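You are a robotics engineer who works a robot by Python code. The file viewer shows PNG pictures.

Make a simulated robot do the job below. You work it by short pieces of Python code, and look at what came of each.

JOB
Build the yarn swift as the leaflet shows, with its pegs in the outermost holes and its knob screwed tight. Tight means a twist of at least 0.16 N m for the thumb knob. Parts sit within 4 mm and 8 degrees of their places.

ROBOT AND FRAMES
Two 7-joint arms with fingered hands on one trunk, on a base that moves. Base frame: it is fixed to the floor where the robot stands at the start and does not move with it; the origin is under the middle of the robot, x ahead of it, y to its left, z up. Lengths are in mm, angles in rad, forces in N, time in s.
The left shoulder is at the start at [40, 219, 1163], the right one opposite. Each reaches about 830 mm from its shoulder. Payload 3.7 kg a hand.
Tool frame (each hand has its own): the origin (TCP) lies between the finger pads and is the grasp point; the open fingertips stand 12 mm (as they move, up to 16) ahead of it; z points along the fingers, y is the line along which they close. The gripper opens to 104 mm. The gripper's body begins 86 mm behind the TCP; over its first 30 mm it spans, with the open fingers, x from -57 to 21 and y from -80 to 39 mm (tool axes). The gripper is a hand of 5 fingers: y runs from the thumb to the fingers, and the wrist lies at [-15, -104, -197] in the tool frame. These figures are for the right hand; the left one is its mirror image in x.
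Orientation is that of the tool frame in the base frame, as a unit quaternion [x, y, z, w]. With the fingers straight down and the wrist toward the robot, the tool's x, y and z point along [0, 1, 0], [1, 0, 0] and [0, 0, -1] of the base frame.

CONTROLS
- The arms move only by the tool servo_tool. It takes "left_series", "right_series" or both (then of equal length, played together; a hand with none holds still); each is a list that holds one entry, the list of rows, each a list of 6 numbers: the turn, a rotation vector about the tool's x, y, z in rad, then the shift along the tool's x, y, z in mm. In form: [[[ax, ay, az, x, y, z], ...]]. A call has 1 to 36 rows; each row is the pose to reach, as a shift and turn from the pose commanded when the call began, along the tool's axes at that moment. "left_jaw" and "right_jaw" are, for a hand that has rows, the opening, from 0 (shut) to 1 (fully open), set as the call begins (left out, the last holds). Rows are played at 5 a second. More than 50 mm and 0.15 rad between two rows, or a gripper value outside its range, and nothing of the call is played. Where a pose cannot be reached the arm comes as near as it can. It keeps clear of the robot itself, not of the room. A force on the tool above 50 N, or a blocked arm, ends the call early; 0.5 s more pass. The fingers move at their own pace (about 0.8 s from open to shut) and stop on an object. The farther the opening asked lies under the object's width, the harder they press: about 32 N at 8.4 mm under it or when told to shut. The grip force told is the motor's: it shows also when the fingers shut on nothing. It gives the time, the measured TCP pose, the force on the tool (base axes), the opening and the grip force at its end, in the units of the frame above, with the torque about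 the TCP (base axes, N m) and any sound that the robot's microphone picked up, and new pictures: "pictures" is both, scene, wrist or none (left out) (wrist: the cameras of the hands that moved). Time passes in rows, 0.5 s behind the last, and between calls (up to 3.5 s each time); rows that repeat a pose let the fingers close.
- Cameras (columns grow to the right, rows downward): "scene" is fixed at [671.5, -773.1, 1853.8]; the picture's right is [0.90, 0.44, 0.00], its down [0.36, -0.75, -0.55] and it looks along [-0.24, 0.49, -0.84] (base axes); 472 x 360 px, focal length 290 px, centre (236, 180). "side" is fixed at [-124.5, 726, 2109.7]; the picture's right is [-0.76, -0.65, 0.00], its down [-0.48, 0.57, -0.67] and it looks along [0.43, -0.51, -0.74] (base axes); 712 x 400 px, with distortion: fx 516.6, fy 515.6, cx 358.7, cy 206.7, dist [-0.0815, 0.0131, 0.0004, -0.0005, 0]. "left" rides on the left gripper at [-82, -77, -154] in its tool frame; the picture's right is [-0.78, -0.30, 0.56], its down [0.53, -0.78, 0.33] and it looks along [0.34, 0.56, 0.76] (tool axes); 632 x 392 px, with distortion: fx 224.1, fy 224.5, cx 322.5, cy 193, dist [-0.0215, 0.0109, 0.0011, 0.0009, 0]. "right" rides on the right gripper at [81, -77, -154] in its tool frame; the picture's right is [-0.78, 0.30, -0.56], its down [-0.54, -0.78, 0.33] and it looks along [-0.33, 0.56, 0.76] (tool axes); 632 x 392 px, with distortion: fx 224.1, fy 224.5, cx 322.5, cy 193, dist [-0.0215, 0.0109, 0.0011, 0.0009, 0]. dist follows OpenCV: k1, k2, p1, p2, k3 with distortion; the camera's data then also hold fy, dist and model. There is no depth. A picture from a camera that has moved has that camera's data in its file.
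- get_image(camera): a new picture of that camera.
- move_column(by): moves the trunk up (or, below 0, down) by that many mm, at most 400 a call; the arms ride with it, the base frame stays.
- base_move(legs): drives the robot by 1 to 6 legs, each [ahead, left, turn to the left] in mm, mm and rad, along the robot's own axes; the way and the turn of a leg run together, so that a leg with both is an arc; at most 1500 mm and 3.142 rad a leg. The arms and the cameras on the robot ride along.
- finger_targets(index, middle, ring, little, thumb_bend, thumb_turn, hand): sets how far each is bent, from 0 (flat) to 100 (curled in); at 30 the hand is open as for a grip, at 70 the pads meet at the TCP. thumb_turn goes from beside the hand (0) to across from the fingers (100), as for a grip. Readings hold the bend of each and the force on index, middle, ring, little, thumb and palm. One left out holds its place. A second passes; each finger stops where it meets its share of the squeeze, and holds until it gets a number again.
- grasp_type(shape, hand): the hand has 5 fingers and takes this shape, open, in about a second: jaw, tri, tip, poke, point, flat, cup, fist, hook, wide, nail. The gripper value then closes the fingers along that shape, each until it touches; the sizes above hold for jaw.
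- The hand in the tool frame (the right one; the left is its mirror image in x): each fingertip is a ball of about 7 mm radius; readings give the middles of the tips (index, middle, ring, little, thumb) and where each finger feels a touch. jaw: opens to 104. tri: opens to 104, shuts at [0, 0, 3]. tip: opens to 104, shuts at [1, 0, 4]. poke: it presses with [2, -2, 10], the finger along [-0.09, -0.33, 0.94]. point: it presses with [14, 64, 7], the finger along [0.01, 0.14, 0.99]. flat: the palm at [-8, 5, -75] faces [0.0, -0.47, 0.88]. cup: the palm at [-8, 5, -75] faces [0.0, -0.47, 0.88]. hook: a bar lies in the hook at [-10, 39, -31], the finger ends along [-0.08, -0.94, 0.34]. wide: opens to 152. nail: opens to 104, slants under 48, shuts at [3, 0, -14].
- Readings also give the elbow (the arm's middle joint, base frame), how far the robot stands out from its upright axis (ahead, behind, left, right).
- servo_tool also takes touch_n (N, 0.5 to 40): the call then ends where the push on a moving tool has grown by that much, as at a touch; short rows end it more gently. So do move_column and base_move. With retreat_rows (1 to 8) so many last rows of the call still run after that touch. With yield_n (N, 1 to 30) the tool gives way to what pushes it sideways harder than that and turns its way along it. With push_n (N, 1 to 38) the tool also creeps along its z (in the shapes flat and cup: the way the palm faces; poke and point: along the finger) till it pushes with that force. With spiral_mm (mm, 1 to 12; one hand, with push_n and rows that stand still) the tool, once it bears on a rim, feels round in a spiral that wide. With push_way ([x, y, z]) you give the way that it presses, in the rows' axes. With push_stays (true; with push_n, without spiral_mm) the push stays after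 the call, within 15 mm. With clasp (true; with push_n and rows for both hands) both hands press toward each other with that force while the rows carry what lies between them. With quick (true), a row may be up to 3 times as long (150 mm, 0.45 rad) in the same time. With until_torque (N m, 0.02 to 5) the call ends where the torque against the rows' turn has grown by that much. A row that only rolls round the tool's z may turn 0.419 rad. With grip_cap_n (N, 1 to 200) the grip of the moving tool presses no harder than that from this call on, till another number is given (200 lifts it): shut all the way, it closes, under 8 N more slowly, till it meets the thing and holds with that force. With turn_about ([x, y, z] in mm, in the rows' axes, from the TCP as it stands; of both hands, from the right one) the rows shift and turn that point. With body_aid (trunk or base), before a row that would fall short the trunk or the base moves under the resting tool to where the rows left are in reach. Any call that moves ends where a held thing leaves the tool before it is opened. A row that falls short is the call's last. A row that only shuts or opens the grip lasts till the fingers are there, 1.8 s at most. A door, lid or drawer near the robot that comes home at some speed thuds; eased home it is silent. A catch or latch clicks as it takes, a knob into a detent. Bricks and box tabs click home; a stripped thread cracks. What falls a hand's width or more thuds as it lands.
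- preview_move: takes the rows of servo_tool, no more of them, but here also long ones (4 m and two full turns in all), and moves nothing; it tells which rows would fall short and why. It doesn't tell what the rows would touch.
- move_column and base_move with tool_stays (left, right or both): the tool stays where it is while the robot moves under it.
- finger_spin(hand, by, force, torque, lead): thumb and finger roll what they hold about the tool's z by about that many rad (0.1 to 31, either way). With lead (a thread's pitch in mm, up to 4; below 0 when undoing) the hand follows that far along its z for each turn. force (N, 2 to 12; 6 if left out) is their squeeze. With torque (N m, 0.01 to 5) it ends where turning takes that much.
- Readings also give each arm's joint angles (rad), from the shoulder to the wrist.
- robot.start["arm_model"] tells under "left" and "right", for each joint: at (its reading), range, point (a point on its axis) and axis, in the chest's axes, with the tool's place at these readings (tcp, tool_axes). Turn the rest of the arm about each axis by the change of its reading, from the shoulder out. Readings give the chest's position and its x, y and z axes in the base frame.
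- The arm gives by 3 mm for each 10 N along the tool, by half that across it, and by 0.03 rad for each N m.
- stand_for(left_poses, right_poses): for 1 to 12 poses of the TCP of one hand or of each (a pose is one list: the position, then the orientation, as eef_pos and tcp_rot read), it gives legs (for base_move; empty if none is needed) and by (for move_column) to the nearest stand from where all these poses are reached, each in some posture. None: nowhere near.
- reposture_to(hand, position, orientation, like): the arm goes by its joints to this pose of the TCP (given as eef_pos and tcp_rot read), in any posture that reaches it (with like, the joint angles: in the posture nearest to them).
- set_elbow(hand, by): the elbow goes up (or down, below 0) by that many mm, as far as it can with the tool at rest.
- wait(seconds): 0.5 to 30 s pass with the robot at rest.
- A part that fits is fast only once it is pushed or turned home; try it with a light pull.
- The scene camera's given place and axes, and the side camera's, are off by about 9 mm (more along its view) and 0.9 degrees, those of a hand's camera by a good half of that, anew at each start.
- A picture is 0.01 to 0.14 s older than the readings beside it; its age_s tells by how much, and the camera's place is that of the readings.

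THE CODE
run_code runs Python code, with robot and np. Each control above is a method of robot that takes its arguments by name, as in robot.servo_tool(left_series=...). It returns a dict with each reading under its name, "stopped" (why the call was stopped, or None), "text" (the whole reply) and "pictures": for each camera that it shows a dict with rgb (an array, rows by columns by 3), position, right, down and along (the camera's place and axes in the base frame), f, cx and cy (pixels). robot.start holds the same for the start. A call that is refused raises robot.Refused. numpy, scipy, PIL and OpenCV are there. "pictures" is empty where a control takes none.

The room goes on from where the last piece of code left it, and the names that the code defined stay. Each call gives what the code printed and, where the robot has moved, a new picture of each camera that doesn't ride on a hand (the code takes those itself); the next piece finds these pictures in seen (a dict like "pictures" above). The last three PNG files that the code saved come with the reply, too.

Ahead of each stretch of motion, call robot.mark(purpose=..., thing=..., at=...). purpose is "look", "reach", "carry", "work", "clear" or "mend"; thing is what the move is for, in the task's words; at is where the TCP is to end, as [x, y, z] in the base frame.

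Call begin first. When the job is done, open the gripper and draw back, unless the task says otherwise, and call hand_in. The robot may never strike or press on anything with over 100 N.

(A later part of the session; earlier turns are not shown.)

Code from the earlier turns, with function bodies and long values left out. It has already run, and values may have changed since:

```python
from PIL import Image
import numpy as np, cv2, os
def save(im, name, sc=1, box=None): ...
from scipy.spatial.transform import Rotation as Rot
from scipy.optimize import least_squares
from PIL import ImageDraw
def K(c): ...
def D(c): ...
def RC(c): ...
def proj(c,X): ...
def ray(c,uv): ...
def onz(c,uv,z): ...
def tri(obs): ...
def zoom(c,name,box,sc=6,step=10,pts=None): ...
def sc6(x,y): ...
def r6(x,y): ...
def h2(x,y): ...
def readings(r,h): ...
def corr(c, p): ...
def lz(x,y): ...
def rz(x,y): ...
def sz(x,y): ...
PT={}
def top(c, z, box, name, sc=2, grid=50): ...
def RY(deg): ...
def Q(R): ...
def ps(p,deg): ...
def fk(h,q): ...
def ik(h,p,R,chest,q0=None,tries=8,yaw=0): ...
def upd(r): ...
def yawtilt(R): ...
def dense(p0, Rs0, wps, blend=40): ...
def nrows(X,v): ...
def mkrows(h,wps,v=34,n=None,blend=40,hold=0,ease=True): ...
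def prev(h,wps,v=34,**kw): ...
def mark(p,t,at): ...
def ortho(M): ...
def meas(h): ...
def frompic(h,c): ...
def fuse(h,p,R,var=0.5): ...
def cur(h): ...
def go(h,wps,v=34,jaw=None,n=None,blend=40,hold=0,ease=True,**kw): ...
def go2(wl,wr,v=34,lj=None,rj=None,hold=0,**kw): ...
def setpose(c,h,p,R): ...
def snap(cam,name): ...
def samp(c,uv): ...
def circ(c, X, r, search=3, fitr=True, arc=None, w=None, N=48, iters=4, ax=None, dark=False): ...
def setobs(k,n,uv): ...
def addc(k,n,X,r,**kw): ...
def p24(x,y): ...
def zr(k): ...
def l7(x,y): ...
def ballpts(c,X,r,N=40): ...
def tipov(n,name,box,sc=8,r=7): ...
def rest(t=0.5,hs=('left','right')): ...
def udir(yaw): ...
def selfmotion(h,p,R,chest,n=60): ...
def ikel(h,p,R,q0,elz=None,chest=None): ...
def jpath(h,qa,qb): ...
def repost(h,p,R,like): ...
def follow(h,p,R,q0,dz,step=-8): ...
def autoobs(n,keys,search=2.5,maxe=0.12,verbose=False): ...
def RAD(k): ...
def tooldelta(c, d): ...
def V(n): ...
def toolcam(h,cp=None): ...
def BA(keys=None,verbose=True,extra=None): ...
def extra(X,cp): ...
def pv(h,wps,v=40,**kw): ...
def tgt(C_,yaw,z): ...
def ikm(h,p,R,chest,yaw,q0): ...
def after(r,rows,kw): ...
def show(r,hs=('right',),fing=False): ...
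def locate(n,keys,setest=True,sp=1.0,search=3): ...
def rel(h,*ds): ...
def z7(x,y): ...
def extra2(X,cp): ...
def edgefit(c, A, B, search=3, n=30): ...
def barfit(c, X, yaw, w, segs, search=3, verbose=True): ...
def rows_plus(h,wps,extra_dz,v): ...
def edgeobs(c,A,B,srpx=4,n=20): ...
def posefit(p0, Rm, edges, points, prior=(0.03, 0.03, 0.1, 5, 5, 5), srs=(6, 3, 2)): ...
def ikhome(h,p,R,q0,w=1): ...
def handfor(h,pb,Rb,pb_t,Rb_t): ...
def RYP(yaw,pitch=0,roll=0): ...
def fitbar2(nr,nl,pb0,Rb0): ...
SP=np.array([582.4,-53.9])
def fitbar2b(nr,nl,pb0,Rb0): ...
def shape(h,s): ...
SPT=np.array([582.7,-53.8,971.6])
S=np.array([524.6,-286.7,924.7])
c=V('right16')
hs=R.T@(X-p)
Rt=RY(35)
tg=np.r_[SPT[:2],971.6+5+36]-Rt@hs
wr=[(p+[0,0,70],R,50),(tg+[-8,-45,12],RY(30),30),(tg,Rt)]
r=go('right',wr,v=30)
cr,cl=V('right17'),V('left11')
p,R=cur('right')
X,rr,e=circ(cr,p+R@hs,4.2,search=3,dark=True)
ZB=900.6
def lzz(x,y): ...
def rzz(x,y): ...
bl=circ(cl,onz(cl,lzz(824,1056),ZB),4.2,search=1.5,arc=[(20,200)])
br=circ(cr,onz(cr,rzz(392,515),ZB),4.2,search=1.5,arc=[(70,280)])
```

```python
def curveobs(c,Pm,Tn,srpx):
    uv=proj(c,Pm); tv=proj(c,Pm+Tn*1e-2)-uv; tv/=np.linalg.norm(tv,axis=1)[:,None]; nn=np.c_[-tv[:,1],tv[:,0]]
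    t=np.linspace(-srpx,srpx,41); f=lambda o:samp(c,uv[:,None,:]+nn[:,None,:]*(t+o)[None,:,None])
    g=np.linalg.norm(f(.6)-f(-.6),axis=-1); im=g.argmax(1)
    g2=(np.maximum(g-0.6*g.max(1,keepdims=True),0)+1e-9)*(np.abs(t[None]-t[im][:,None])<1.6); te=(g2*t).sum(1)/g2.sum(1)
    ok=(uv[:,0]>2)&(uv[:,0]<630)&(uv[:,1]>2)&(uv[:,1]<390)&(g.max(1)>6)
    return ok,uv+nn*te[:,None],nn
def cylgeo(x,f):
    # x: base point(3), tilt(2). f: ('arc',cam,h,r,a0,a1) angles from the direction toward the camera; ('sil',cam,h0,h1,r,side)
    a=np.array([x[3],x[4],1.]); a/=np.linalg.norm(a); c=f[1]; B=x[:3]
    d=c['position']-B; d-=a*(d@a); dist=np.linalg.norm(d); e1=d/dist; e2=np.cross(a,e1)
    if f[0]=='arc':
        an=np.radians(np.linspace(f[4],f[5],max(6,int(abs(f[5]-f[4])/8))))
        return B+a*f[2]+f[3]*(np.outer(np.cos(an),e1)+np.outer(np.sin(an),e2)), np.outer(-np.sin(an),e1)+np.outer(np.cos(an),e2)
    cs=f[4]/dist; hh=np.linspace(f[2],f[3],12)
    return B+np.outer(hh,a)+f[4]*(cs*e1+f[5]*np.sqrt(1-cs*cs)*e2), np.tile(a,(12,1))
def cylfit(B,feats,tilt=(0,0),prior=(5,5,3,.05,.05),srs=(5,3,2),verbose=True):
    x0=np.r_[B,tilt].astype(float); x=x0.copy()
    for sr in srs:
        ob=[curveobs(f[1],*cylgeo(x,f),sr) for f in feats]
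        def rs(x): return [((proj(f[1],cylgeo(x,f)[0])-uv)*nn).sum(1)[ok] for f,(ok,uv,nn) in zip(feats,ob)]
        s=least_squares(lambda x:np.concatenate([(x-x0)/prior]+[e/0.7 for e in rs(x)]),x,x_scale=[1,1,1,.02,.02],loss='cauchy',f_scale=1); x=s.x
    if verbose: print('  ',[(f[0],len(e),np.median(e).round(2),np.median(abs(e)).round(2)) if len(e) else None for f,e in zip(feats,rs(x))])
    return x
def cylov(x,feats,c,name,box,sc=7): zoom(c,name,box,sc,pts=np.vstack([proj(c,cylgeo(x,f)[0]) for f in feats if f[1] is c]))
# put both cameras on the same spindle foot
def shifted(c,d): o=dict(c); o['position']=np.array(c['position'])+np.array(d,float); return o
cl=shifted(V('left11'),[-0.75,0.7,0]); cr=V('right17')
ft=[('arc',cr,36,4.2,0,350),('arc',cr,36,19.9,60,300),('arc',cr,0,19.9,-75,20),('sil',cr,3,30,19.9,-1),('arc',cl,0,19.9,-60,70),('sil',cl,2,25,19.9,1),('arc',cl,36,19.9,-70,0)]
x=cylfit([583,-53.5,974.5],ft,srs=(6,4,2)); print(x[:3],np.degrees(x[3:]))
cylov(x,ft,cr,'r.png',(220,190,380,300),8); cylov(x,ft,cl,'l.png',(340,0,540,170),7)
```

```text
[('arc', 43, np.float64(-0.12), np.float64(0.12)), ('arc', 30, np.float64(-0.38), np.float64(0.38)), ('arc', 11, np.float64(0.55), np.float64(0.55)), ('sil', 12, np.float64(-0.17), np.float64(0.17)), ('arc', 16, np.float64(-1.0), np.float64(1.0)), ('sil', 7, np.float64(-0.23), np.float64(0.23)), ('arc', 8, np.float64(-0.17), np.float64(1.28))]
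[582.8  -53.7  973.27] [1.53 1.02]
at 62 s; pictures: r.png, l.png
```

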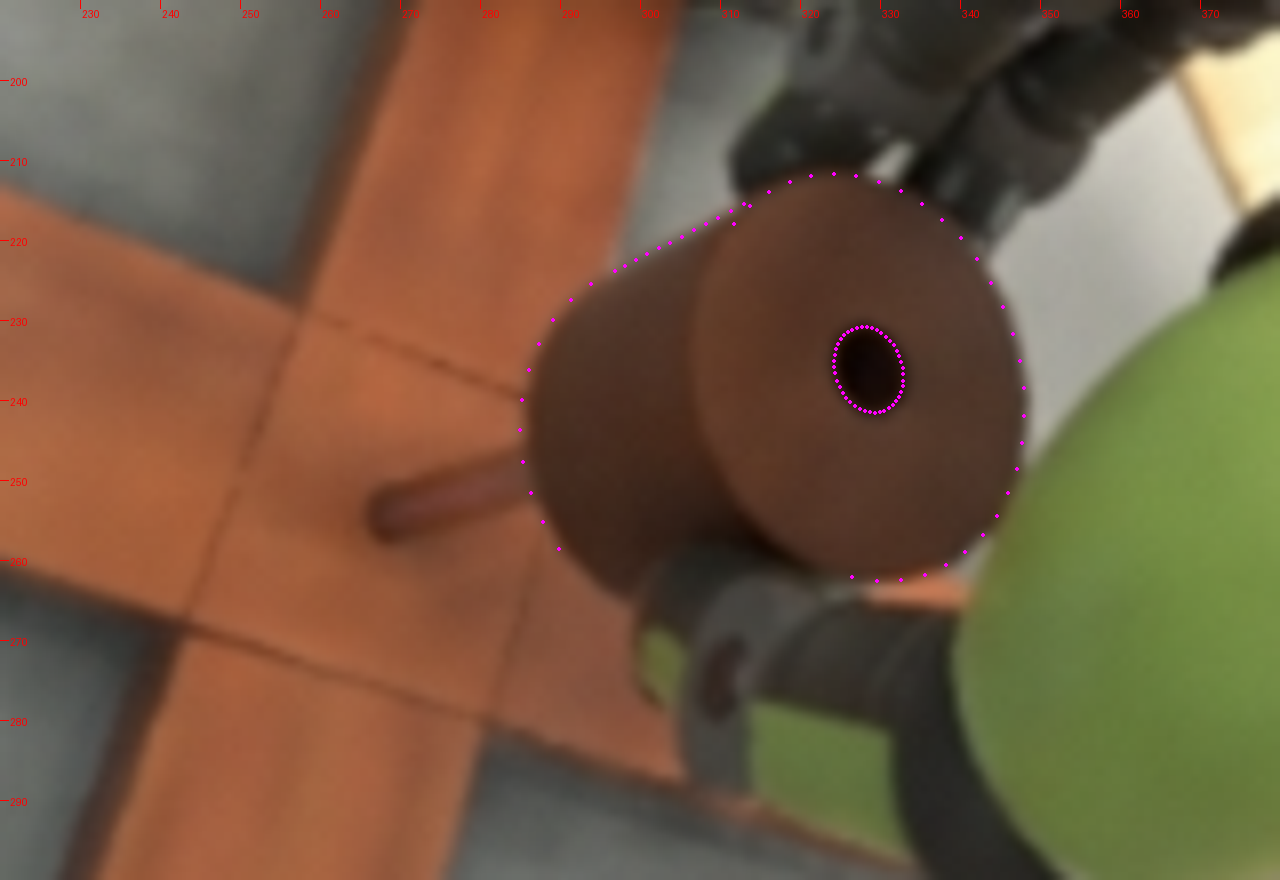

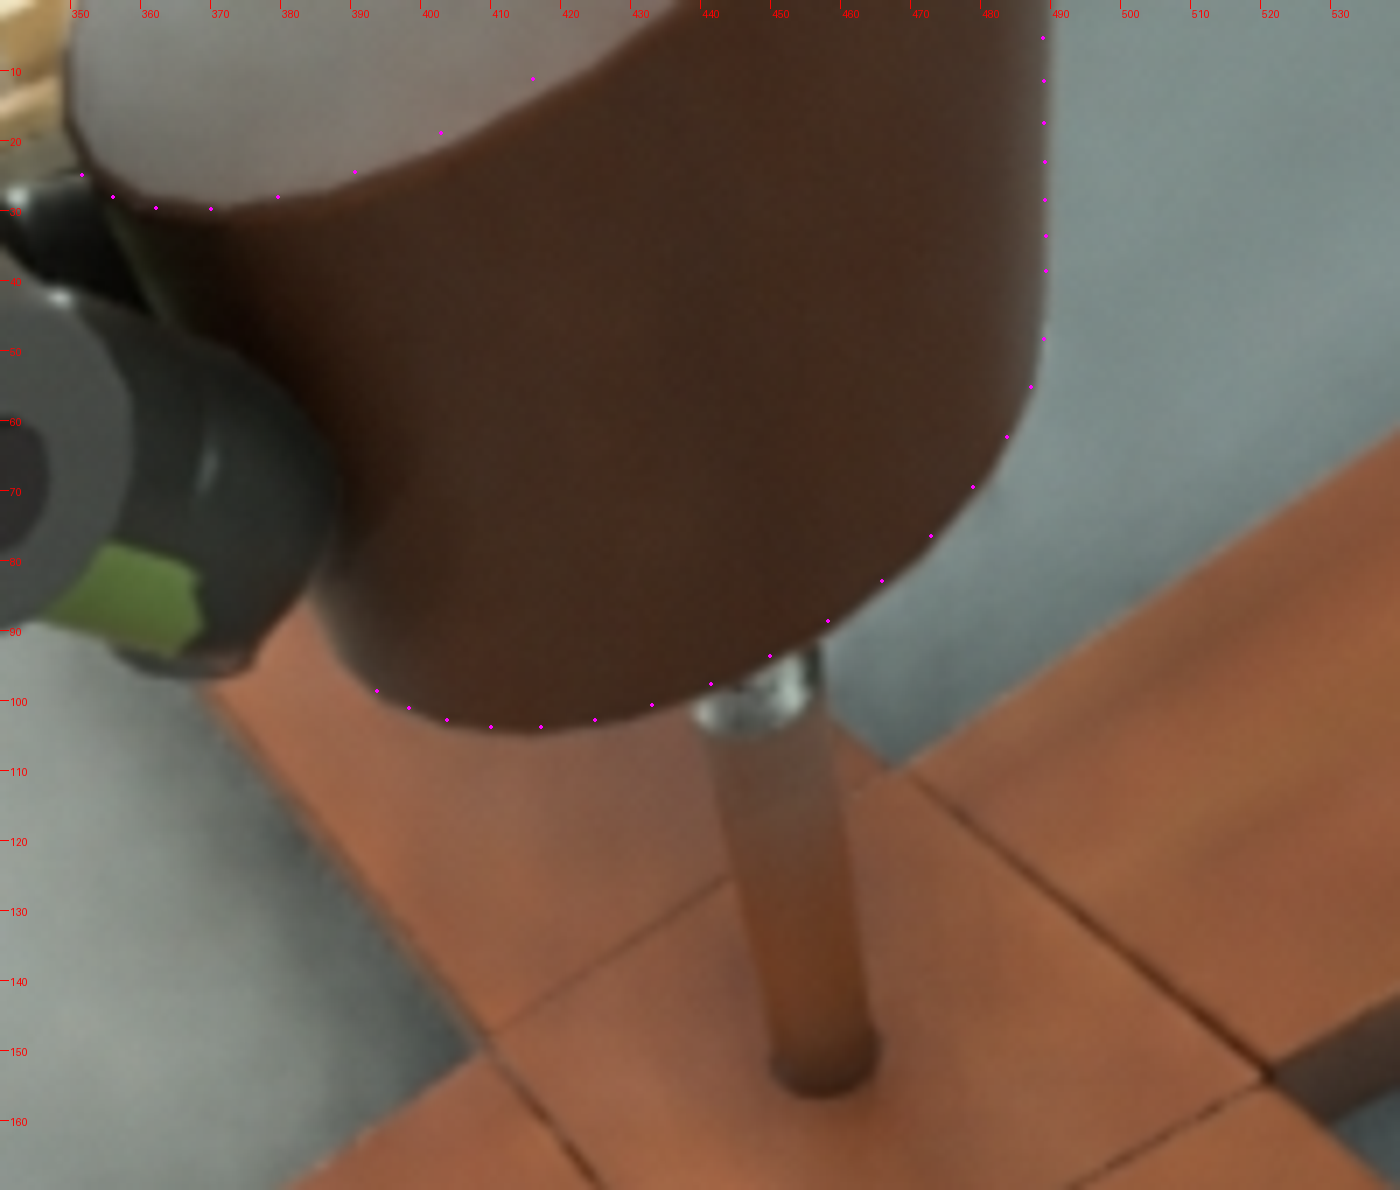

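```python
def axisR(t):
    a=np.array([t[0],t[1],1.]); a/=np.linalg.norm(a); v=np.cross([0,0,1.],a); return Rot.from_rotvec(v).as_matrix()
def rowsto(h,segs):
    # segs: list of (pos,R,n); straight pieces, n rows each
    p0,Ra=cur(h); last=np.zeros(6); rows=[]
    for p,R,n in segs:
        end=np.r_[Rot.from_matrix(Ra.T@R).as_rotvec(),Ra.T@(np.array(p)-p0)]
        rows+=[[float(a) for a in last+(end-last)*k/n] for k in range(1,n+1)]; last=end
    return rows
def run(h,rows,jaw=None,**kw):
    a={h+'_series':[rows]}
    if jaw is not None: a[h+'_jaw']=float(jaw)
    return after(upd(robot.servo_tool(**a,**kw)),{h:rows},kw)
B=x[:3]; Rc=axisR(x[3:]*0.75); T=np.array([578.25,-51.35])
w=lambda z:handfor('right',B,Rc,np.r_[T,z],np.eye(3))
mark('work','spacer onto the spindle',(579,-51,926))
rows=rowsto('right',[w(974.3)+(2,),w(973.5)+(1,),w(964)+(5,),w(906)+(12,),w(898)+(3,)])
r=run('right',rows,touch_n=4); show(r,('right','left'),True)
snap('right','right18'); snap('left','left12'); save(V('right18'),'r.png',2.4); save(V('left12'),'l.png',2.4)
```

```text
dev right [-1.05 -1.18 -0.02] [-0.27  0.3  -0.02]
t 67.7 stopped stopped in row 23 (right hand): the force on the tool changed by as much as was asked; the commanded pose now lies on the row's line, as far along as the tool got
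right [578.39 -51.23 929.51] ypr [34.99 -1.21 -0.37] F [-0.4, 0.1, 0.8] M [-0.03, 0.05, -0.01] w 31.1 grip 12.1 elb [348.4, -341.6, 995.6] q [0.908, 0.438, -0.829, 1.852, 0.771, -1.461, 0.377]
  tips [[9.4, 21.3, 3.6], [-8.2, 20.9, 4.1], [-25.2, -3.6, -65.2], [-36.9, -4.6, -70.1], [-0.1, -26.1, 3.6]] ff [7.0, 7.1, 0.1, 0.1, 12.2, 0.0] touch [[6.8, 17.2, 4.3], [-6.7, 17.4, 4.2], None, None, [0.9, -20.9, 2.8]]
left [665.43  25.99 896.4 ] ypr [-48.83  -0.06   0.1 ] F [-0.4, -1.2, -1.1] M [0.05, 0.03, 0.03] w 37.1 grip 12.0 elb [407.5, 329.1, 1135.0] q [1.489, 0.417, -1.658, 1.307, 1.487, -0.785, 0.061]
  tips [[-5.6, 25.0, 4.6], [11.2, 25.5, 2.8], [27.3, 25.2, 0.2], [43.0, 22.5, -12.4], [0.1, -29.6, 2.5]] ff [8.6, 1.3, 2.2, 0.1, 12.3, 0.0] touch [[-6.1, 20.5, 4.8], [10.0, 20.3, 3.0], [26.9, 19.7, -0.6], None, [-0.1, -23.9, 2.8]]
  >> right joints allow a turn about the tool's z of [1.047, -3.142]
 picdev right [-0.13  0.18 -0.82]
 picdev left [-0.95  1.32  0.38]
at 68 s; pictures: scene, side, r.png, l.png
```

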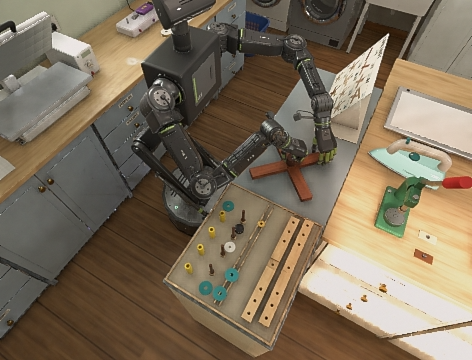

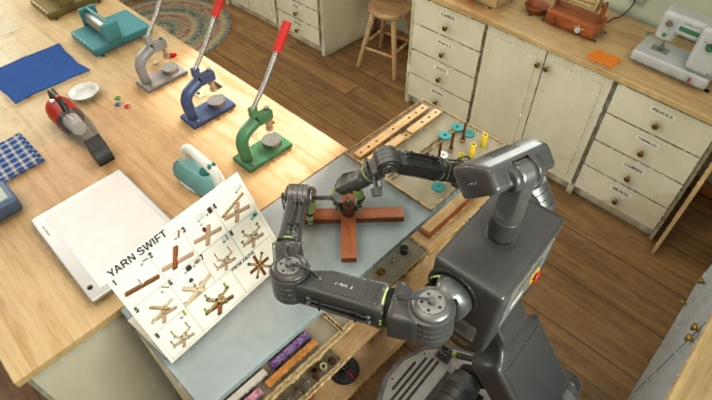

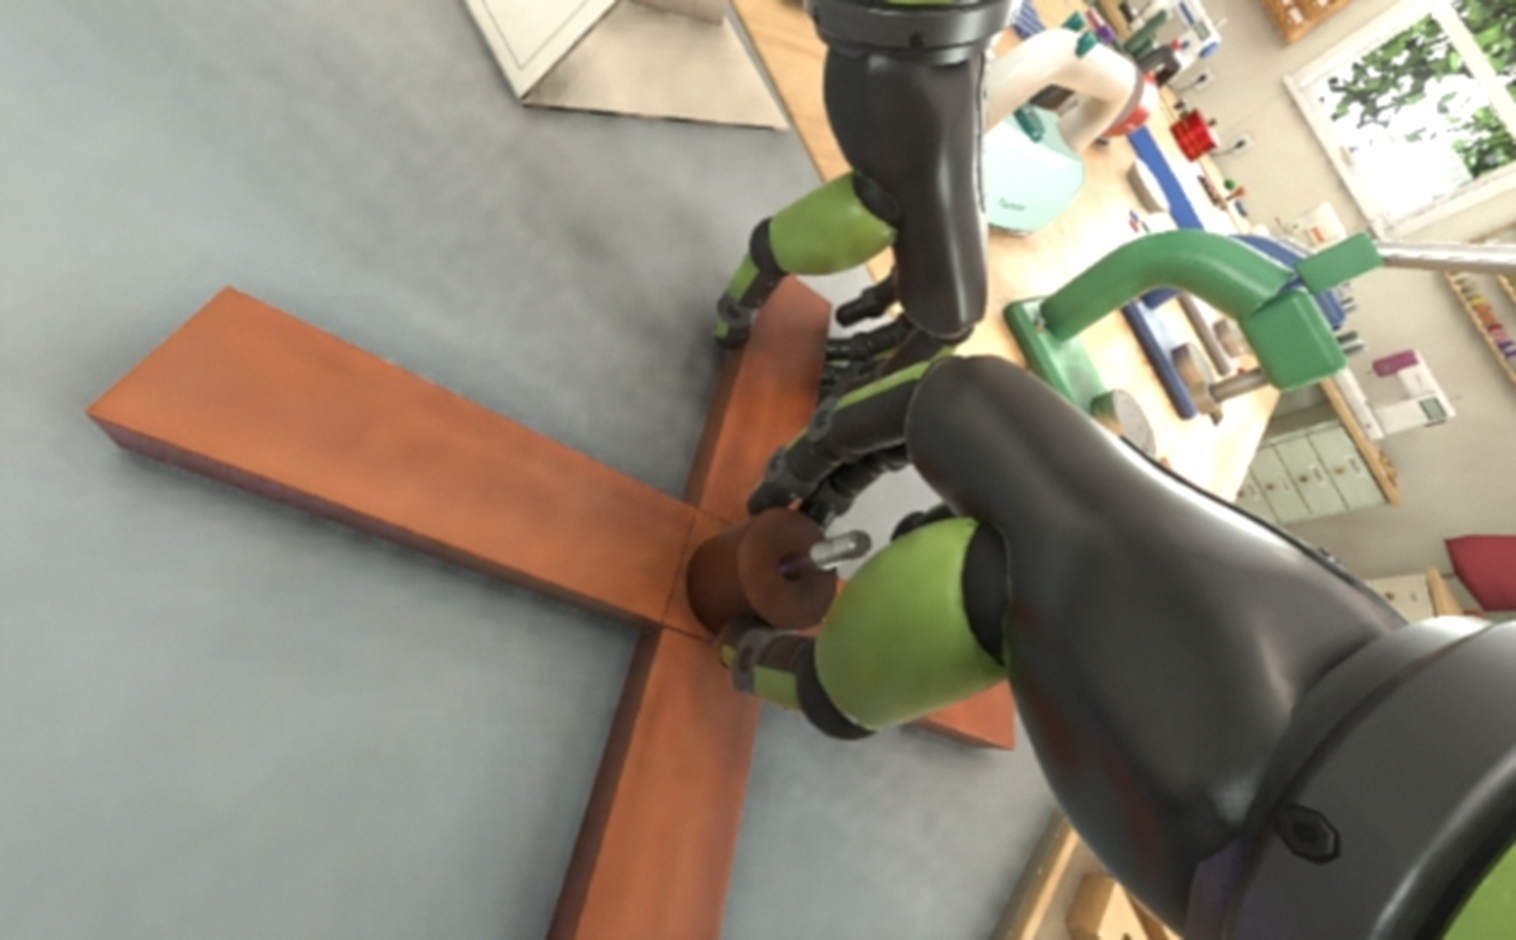

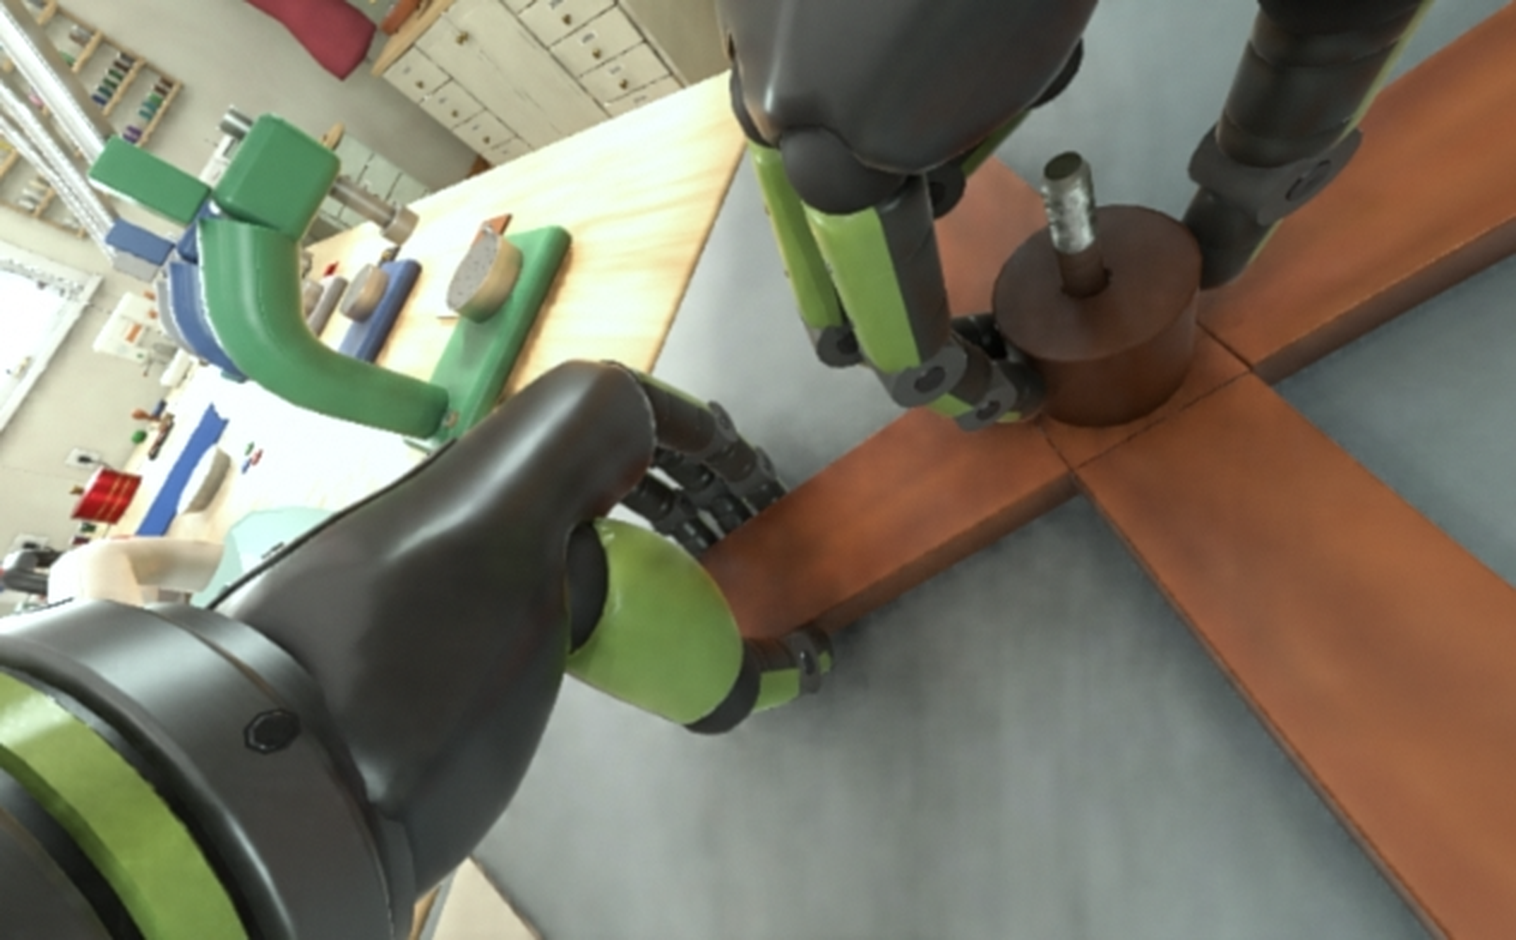

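```python
mark('clear','spacer',(575,-75,1010))
p,R=cur('right')
rows=rowsto('right',[(p,R,1)])+mkrows('right',[(p+[0,0,60],R,15),(p+[-5,-25,85],RY(35))],v=30)
r=run('right',rows,jaw=0.56); show(r)
r=shape('right','nail'); show(r,fing=True)
snap('right','right19'); snap('left','left13'); save(V('right19'),'r.png',2.4); save(V('left13'),'l.png',2.4)
snap('side','sideN'); zoom(V('sideN'),'s.png',(300,130,400,230),10)
```

```text
dev right [ 1.75  1.88 -0.37] [ 0.36 -0.06 -0.03]
t 70.3 stopped None
right [ 573.92  -75.57 1014.15] ypr [34.99 -0.11  0.11] F [0.5, -0.6, -0.1] M [-0.02, 0.04, -0.01] w 58.7 grip 0.1 elb [373.1, -347.5, 1034.2] q [1.065, 0.457, -0.723, 1.873, 0.942, -1.646, 0.377]
  >> right joints allow a turn about the tool's z of [2.967, -2.967]
t 71.2 stopped None
right [ 574.18  -75.26 1013.99] ypr [34.98 -0.11  0.17] F [1.0, 0.1, -0.5] M [0.01, -0.02, 0.0] w 92.4 grip 0.1 elb [373.1, -347.5, 1034.2] q [1.065, 0.457, -0.723, 1.873, 0.942, -1.646, 0.377]
  tips [[0.9, 57.9, 2.4], [-9.7, -4.1, -42.6], [-24.7, -7.0, -55.1], [-36.0, -8.7, -61.8], [0.1, -59.3, 2.0]] ff [0.1, 0.0, 0.1, 0.1, 0.0, 0.1] touch None
 picdev right [-0.75 -0.8  -0.05]
 picdev left [-0.96  1.14  0.47]
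at 73 s; pictures: scene, side, r.png, l.png, s.png
```

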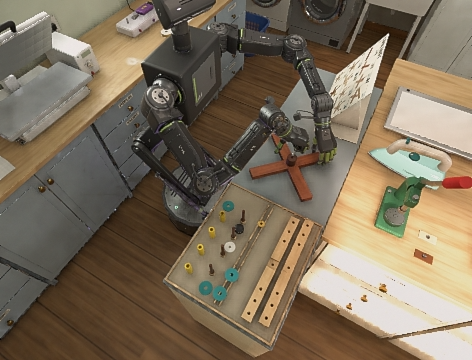

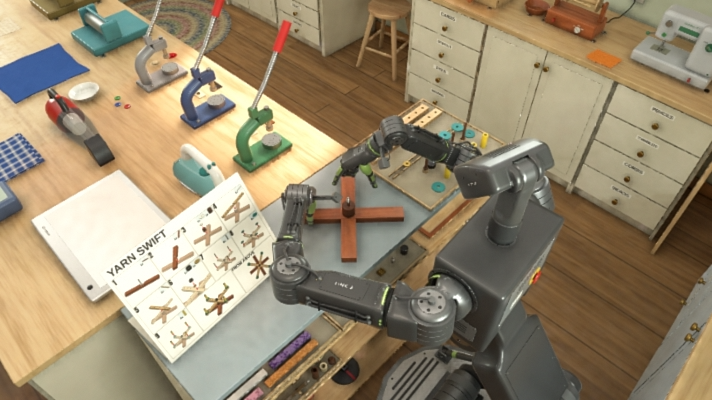

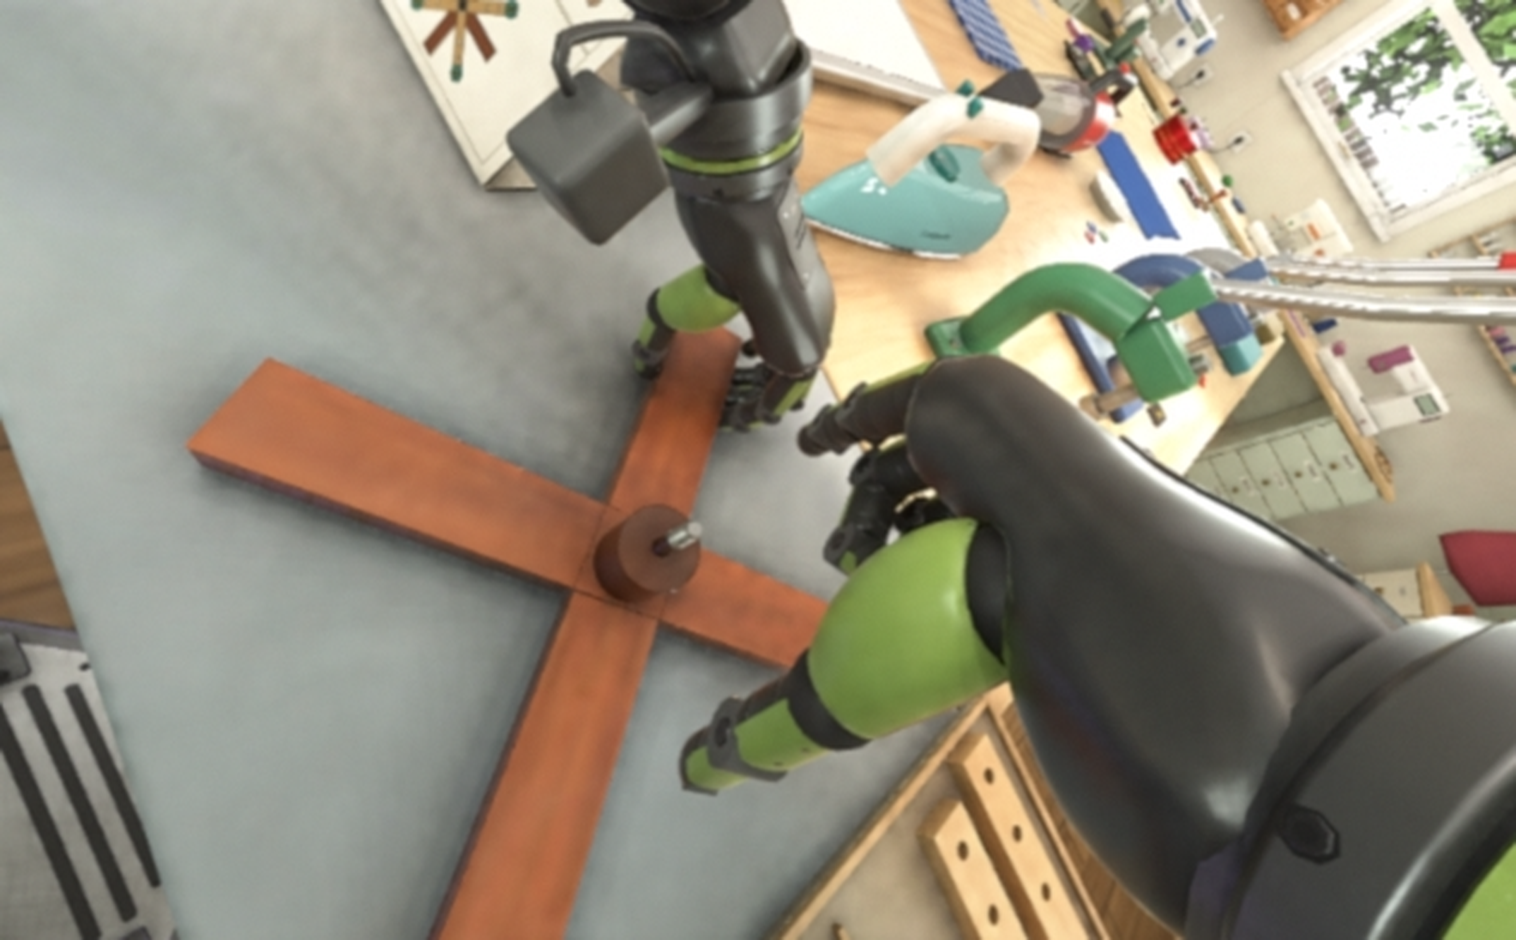

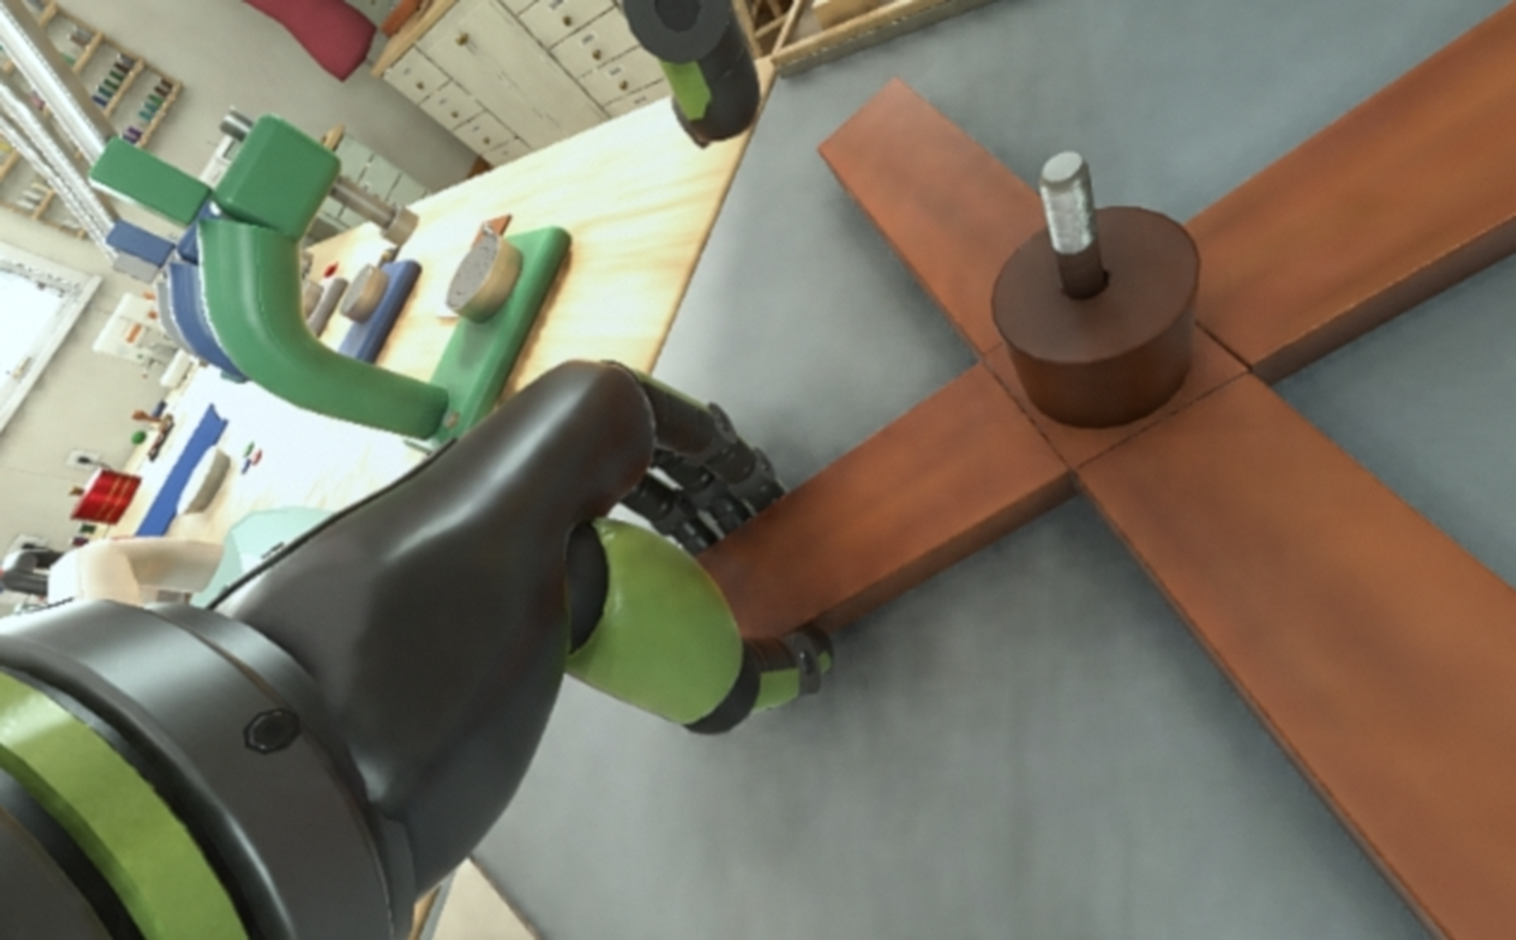

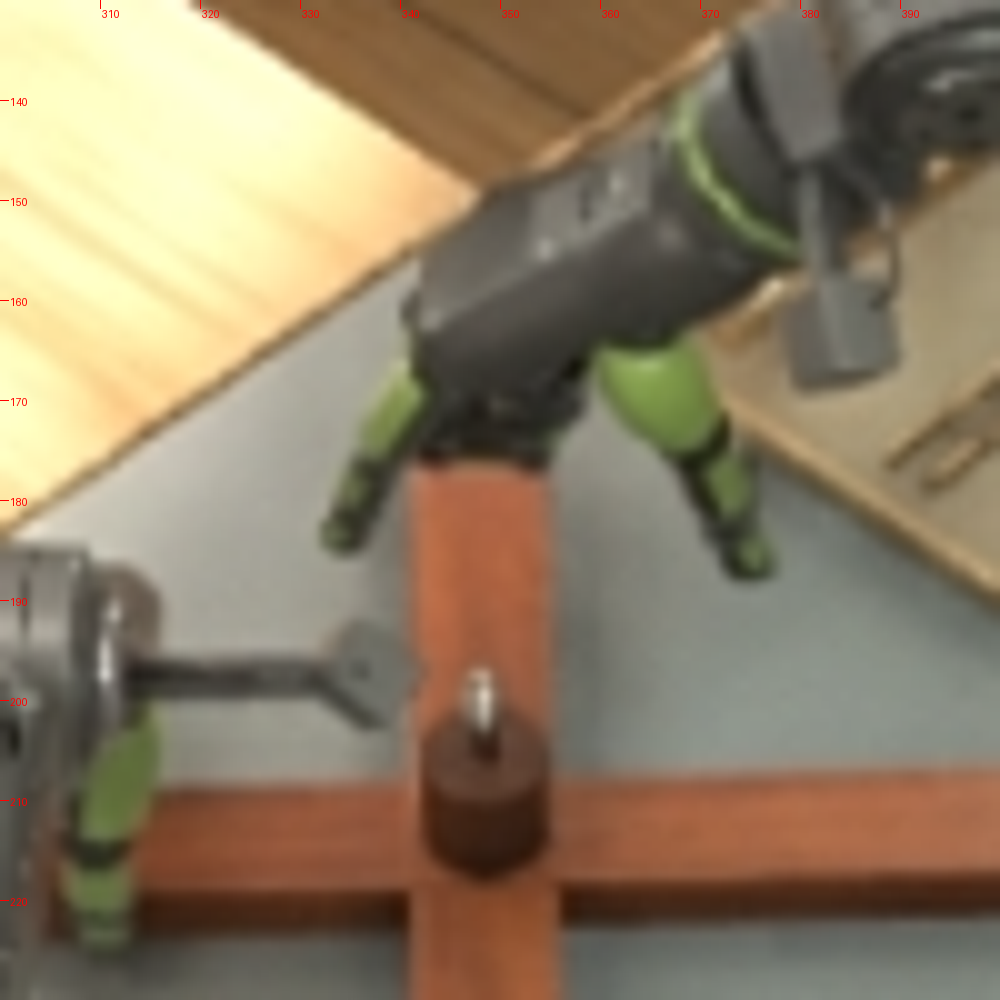

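```python
W=PT['white']; Rw=RY(37); p,R=cur('right')
g=W-Rw@np.array([1.0,0,0]); g[2]=975
wr=[(np.r_[g[:2]+[3,20],1025],Rw,35),(g,Rw)]
print(pv('right',wr))
mark('reach','white washer',(g[0],g[1],898))
r=go('right',wr,jaw=0.46); show(r,fing=True)
snap('right','right20'); c=V('right20'); p,R=cur('right'); save(c,'r.png',2.4)
X,rr,e=circ(c,W,19,search=3); print(X,rr,e,R.T@(X-p))
for k in('peg2top','peg3top'): print(k,R.T@(PT[k]-p))
snap('scene','sceneN'); zoom(V('sceneN'),'s.png',(190,190,290,290),10)
```

```text
every row is in reach
 dev right [ 0.68  0.42 -0.6 ] [ 0.05  0.1  -0.08]
t 79.5 stopped None
right [ 513.47 -472.11  974.7 ] ypr [36.96  0.03  0.06] F [-0.9, -0.1, 0.0] M [-0.03, 0.0, -0.02] w 49.0 grip 0.0 elb [156.6, -518.8, 1082.1] q [0.335, 1.262, 0.016, 1.562, 1.642, -1.393, -0.627]
  tips [[1.1, 31.2, -13.7], [-9.6, -4.0, -46.4], [-24.7, -7.0, -55.1], [-35.6, -8.2, -61.2], [1.3, -32.1, -13.6]] ff [0.1, 0.0, 0.0, 0.1, 0.0, 0.1] touch None
  >> right joints allow a turn about the tool's z of [1.92, -2.269]
 picdev right [ 1.57 -0.82 -0.31]
[ 512.47 -472.2   891.26] 19.185852823048126 0.0669652460529672 [ 1.01 -1.11 83.33]
peg2top [33.32 17.42  0.75]
peg3top [-19.84 -27.49   0.73]
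at 79 s; pictures: scene, side, r.png, s.png
```

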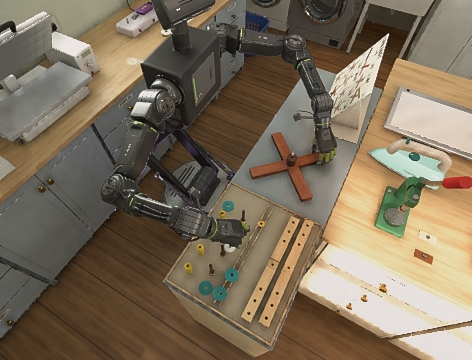

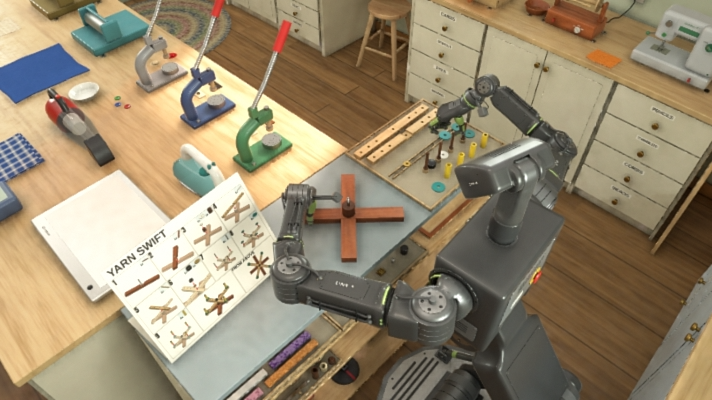

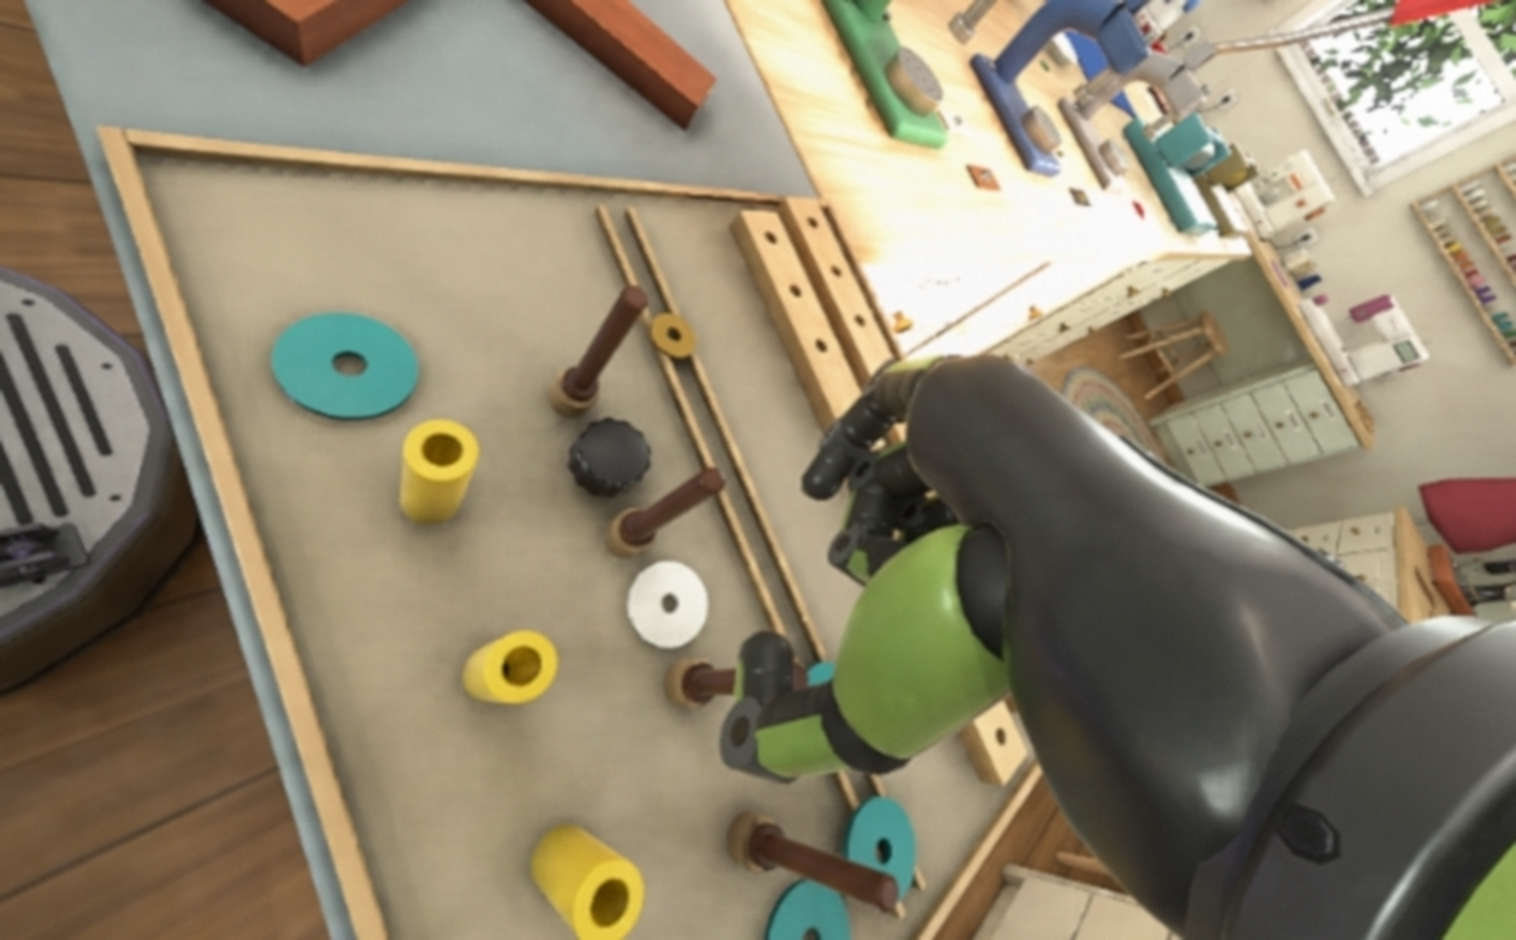

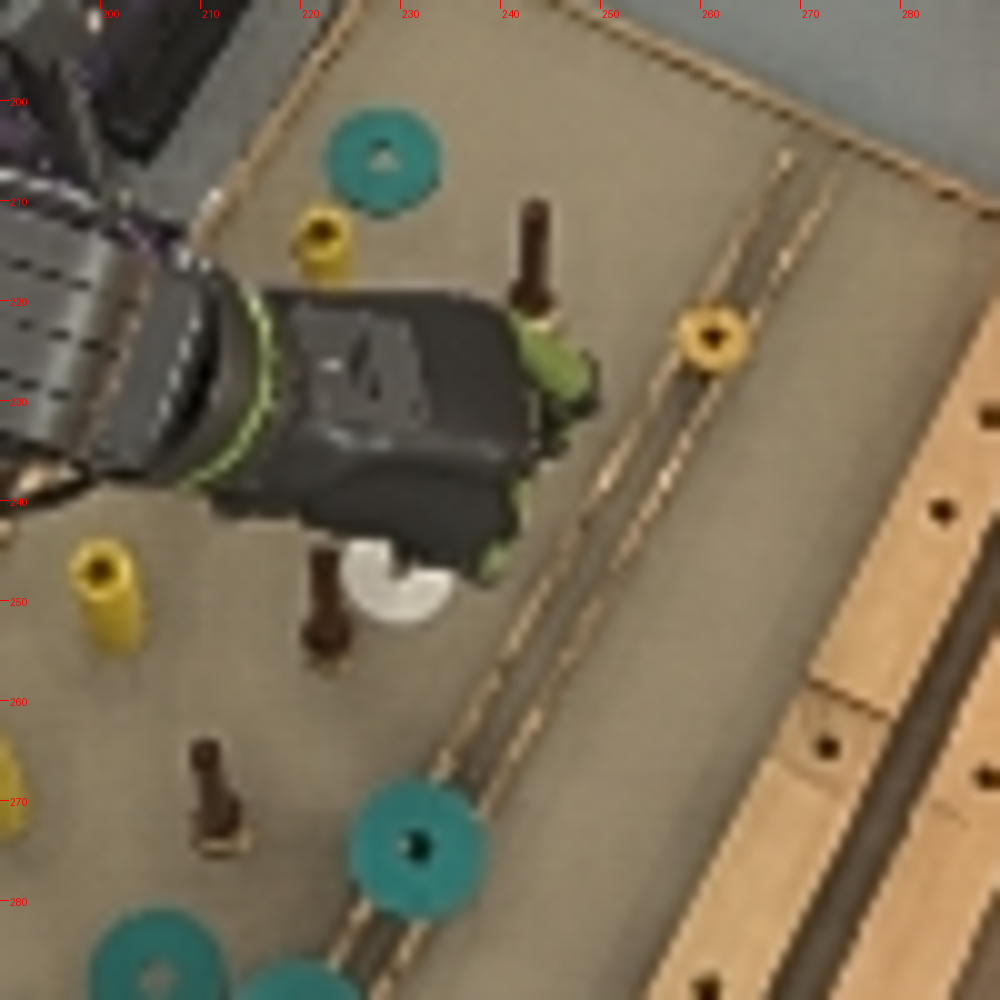

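```python
def onplane(c,uv,p,R,ax,val):
    o,d=ray(c,uv); o=R.T@(o-p); d=R.T@d; return o+d*(val-o[ax])/d[ax]
pl_,Rl=V('left10')['tcp']
for n in('right14','right18'):
    c=V(n); ys=np.arange(60,-110,-.2); zs=np.arange(-150,20,.2)
    Y,Z=np.meshgrid(ys,zs); 
    for xp in (10,):
        Pw=pl_+np.c_[np.full(Y.size,xp),Y.ravel(),Z.ravel()]@Rl.T
        uv=proj(c,Pw).reshape(Y.shape+(2,)).astype(np.float32)-.5
        I=Image.fromarray(cv2.remap(np.asarray(c['rgb']).astype(np.uint8),uv[...,0],uv[...,1],cv2.INTER_CUBIC)); d=ImageDraw.Draw(I)
        for y in range(-100,61,20):
            d.text(((60-y)*5,2),str(y),fill=(255,0,0))
            for z in range(-140,20,20):
                d.ellipse([(60-y)*5-2,(z+150)*5-2,(60-y)*5+2,(z+150)*5+2],fill=(255,0,0)); d.text((2,(z+150)*5),str(z),fill=(255,0,0))
        I.save(n+'.png'); print(n,Rl.T@(c['position']-pl_))
```

```text
right14 [-195.34  -13.32 -159.74]
right18 [-182.45  -88.37 -181.65]
at 79 s; pictures: right14.png, right18.png
```

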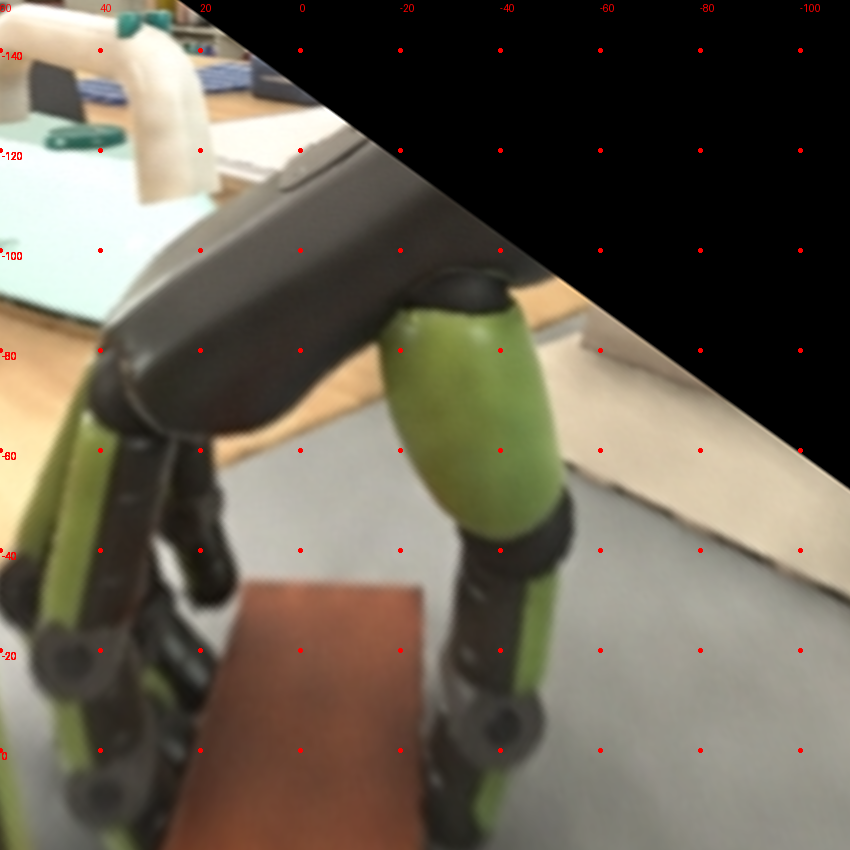

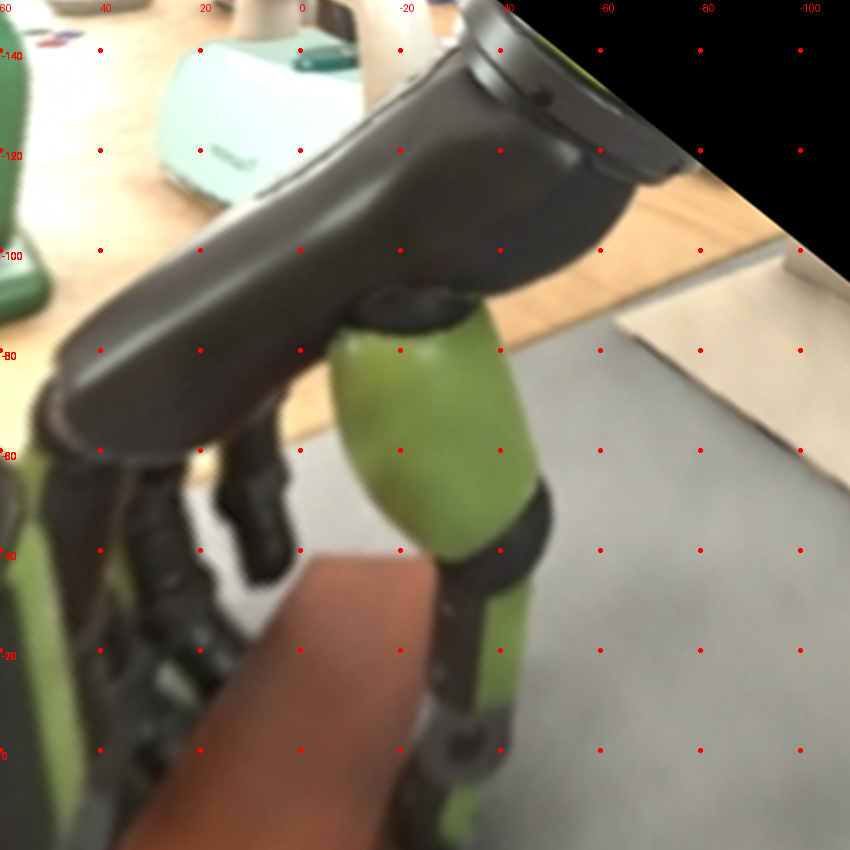

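```python
Wc=np.array([512.47,-472.1,888.4]); Rw=RY(39)
g=Wc-Rw@np.array([0,-2.3,0])
rows=rowsto('right',[(np.r_[g[:2],960],Rw,3),(np.r_[g[:2],890],Rw,14),(np.r_[g[:2],878],Rw,8)])
r=run('right',rows,touch_n=2.5); show(r,fing=True)
snap('right','right21'); c=V('right21'); save(c,'r.png',2.4); tipov('right21','r1.png',(270,170,400,330),7)
```

```text
dev right [-1.16  0.15 -0.01] [-0.26 -0.   -0.18]
t 84.8 stopped stopped in row 24 (right hand): the force on the tool changed by as much as was asked; the commanded pose now lies on the row's line, as far along as the tool got
right [ 513.73 -470.58  883.41] ypr [38.91  0.07 -0.09] F [0.3, 0.0, 1.0] M [-0.03, -0.02, 0.02] w 48.9 grip 0.0 elb [150.2, -510.1, 1040.7] q [0.166, 1.157, 0.024, 1.518, 1.58, -1.255, -0.771]
  tips [[1.1, 31.2, -13.7], [-9.6, -4.0, -46.4], [-24.7, -7.0, -55.1], [-35.6, -8.2, -61.2], [1.3, -32.1, -13.6]] ff [0.3, 0.0, 0.0, 0.0, 0.9, 0.1] touch [None, None, None, None, [-2.8, -25.8, -6.1]]
  >> right joints allow a turn about the tool's z of [2.094, -2.269]
 picdev right [-0.2   0.3  -1.74]
at 85 s; pictures: scene, side, r.png, r1.png
```

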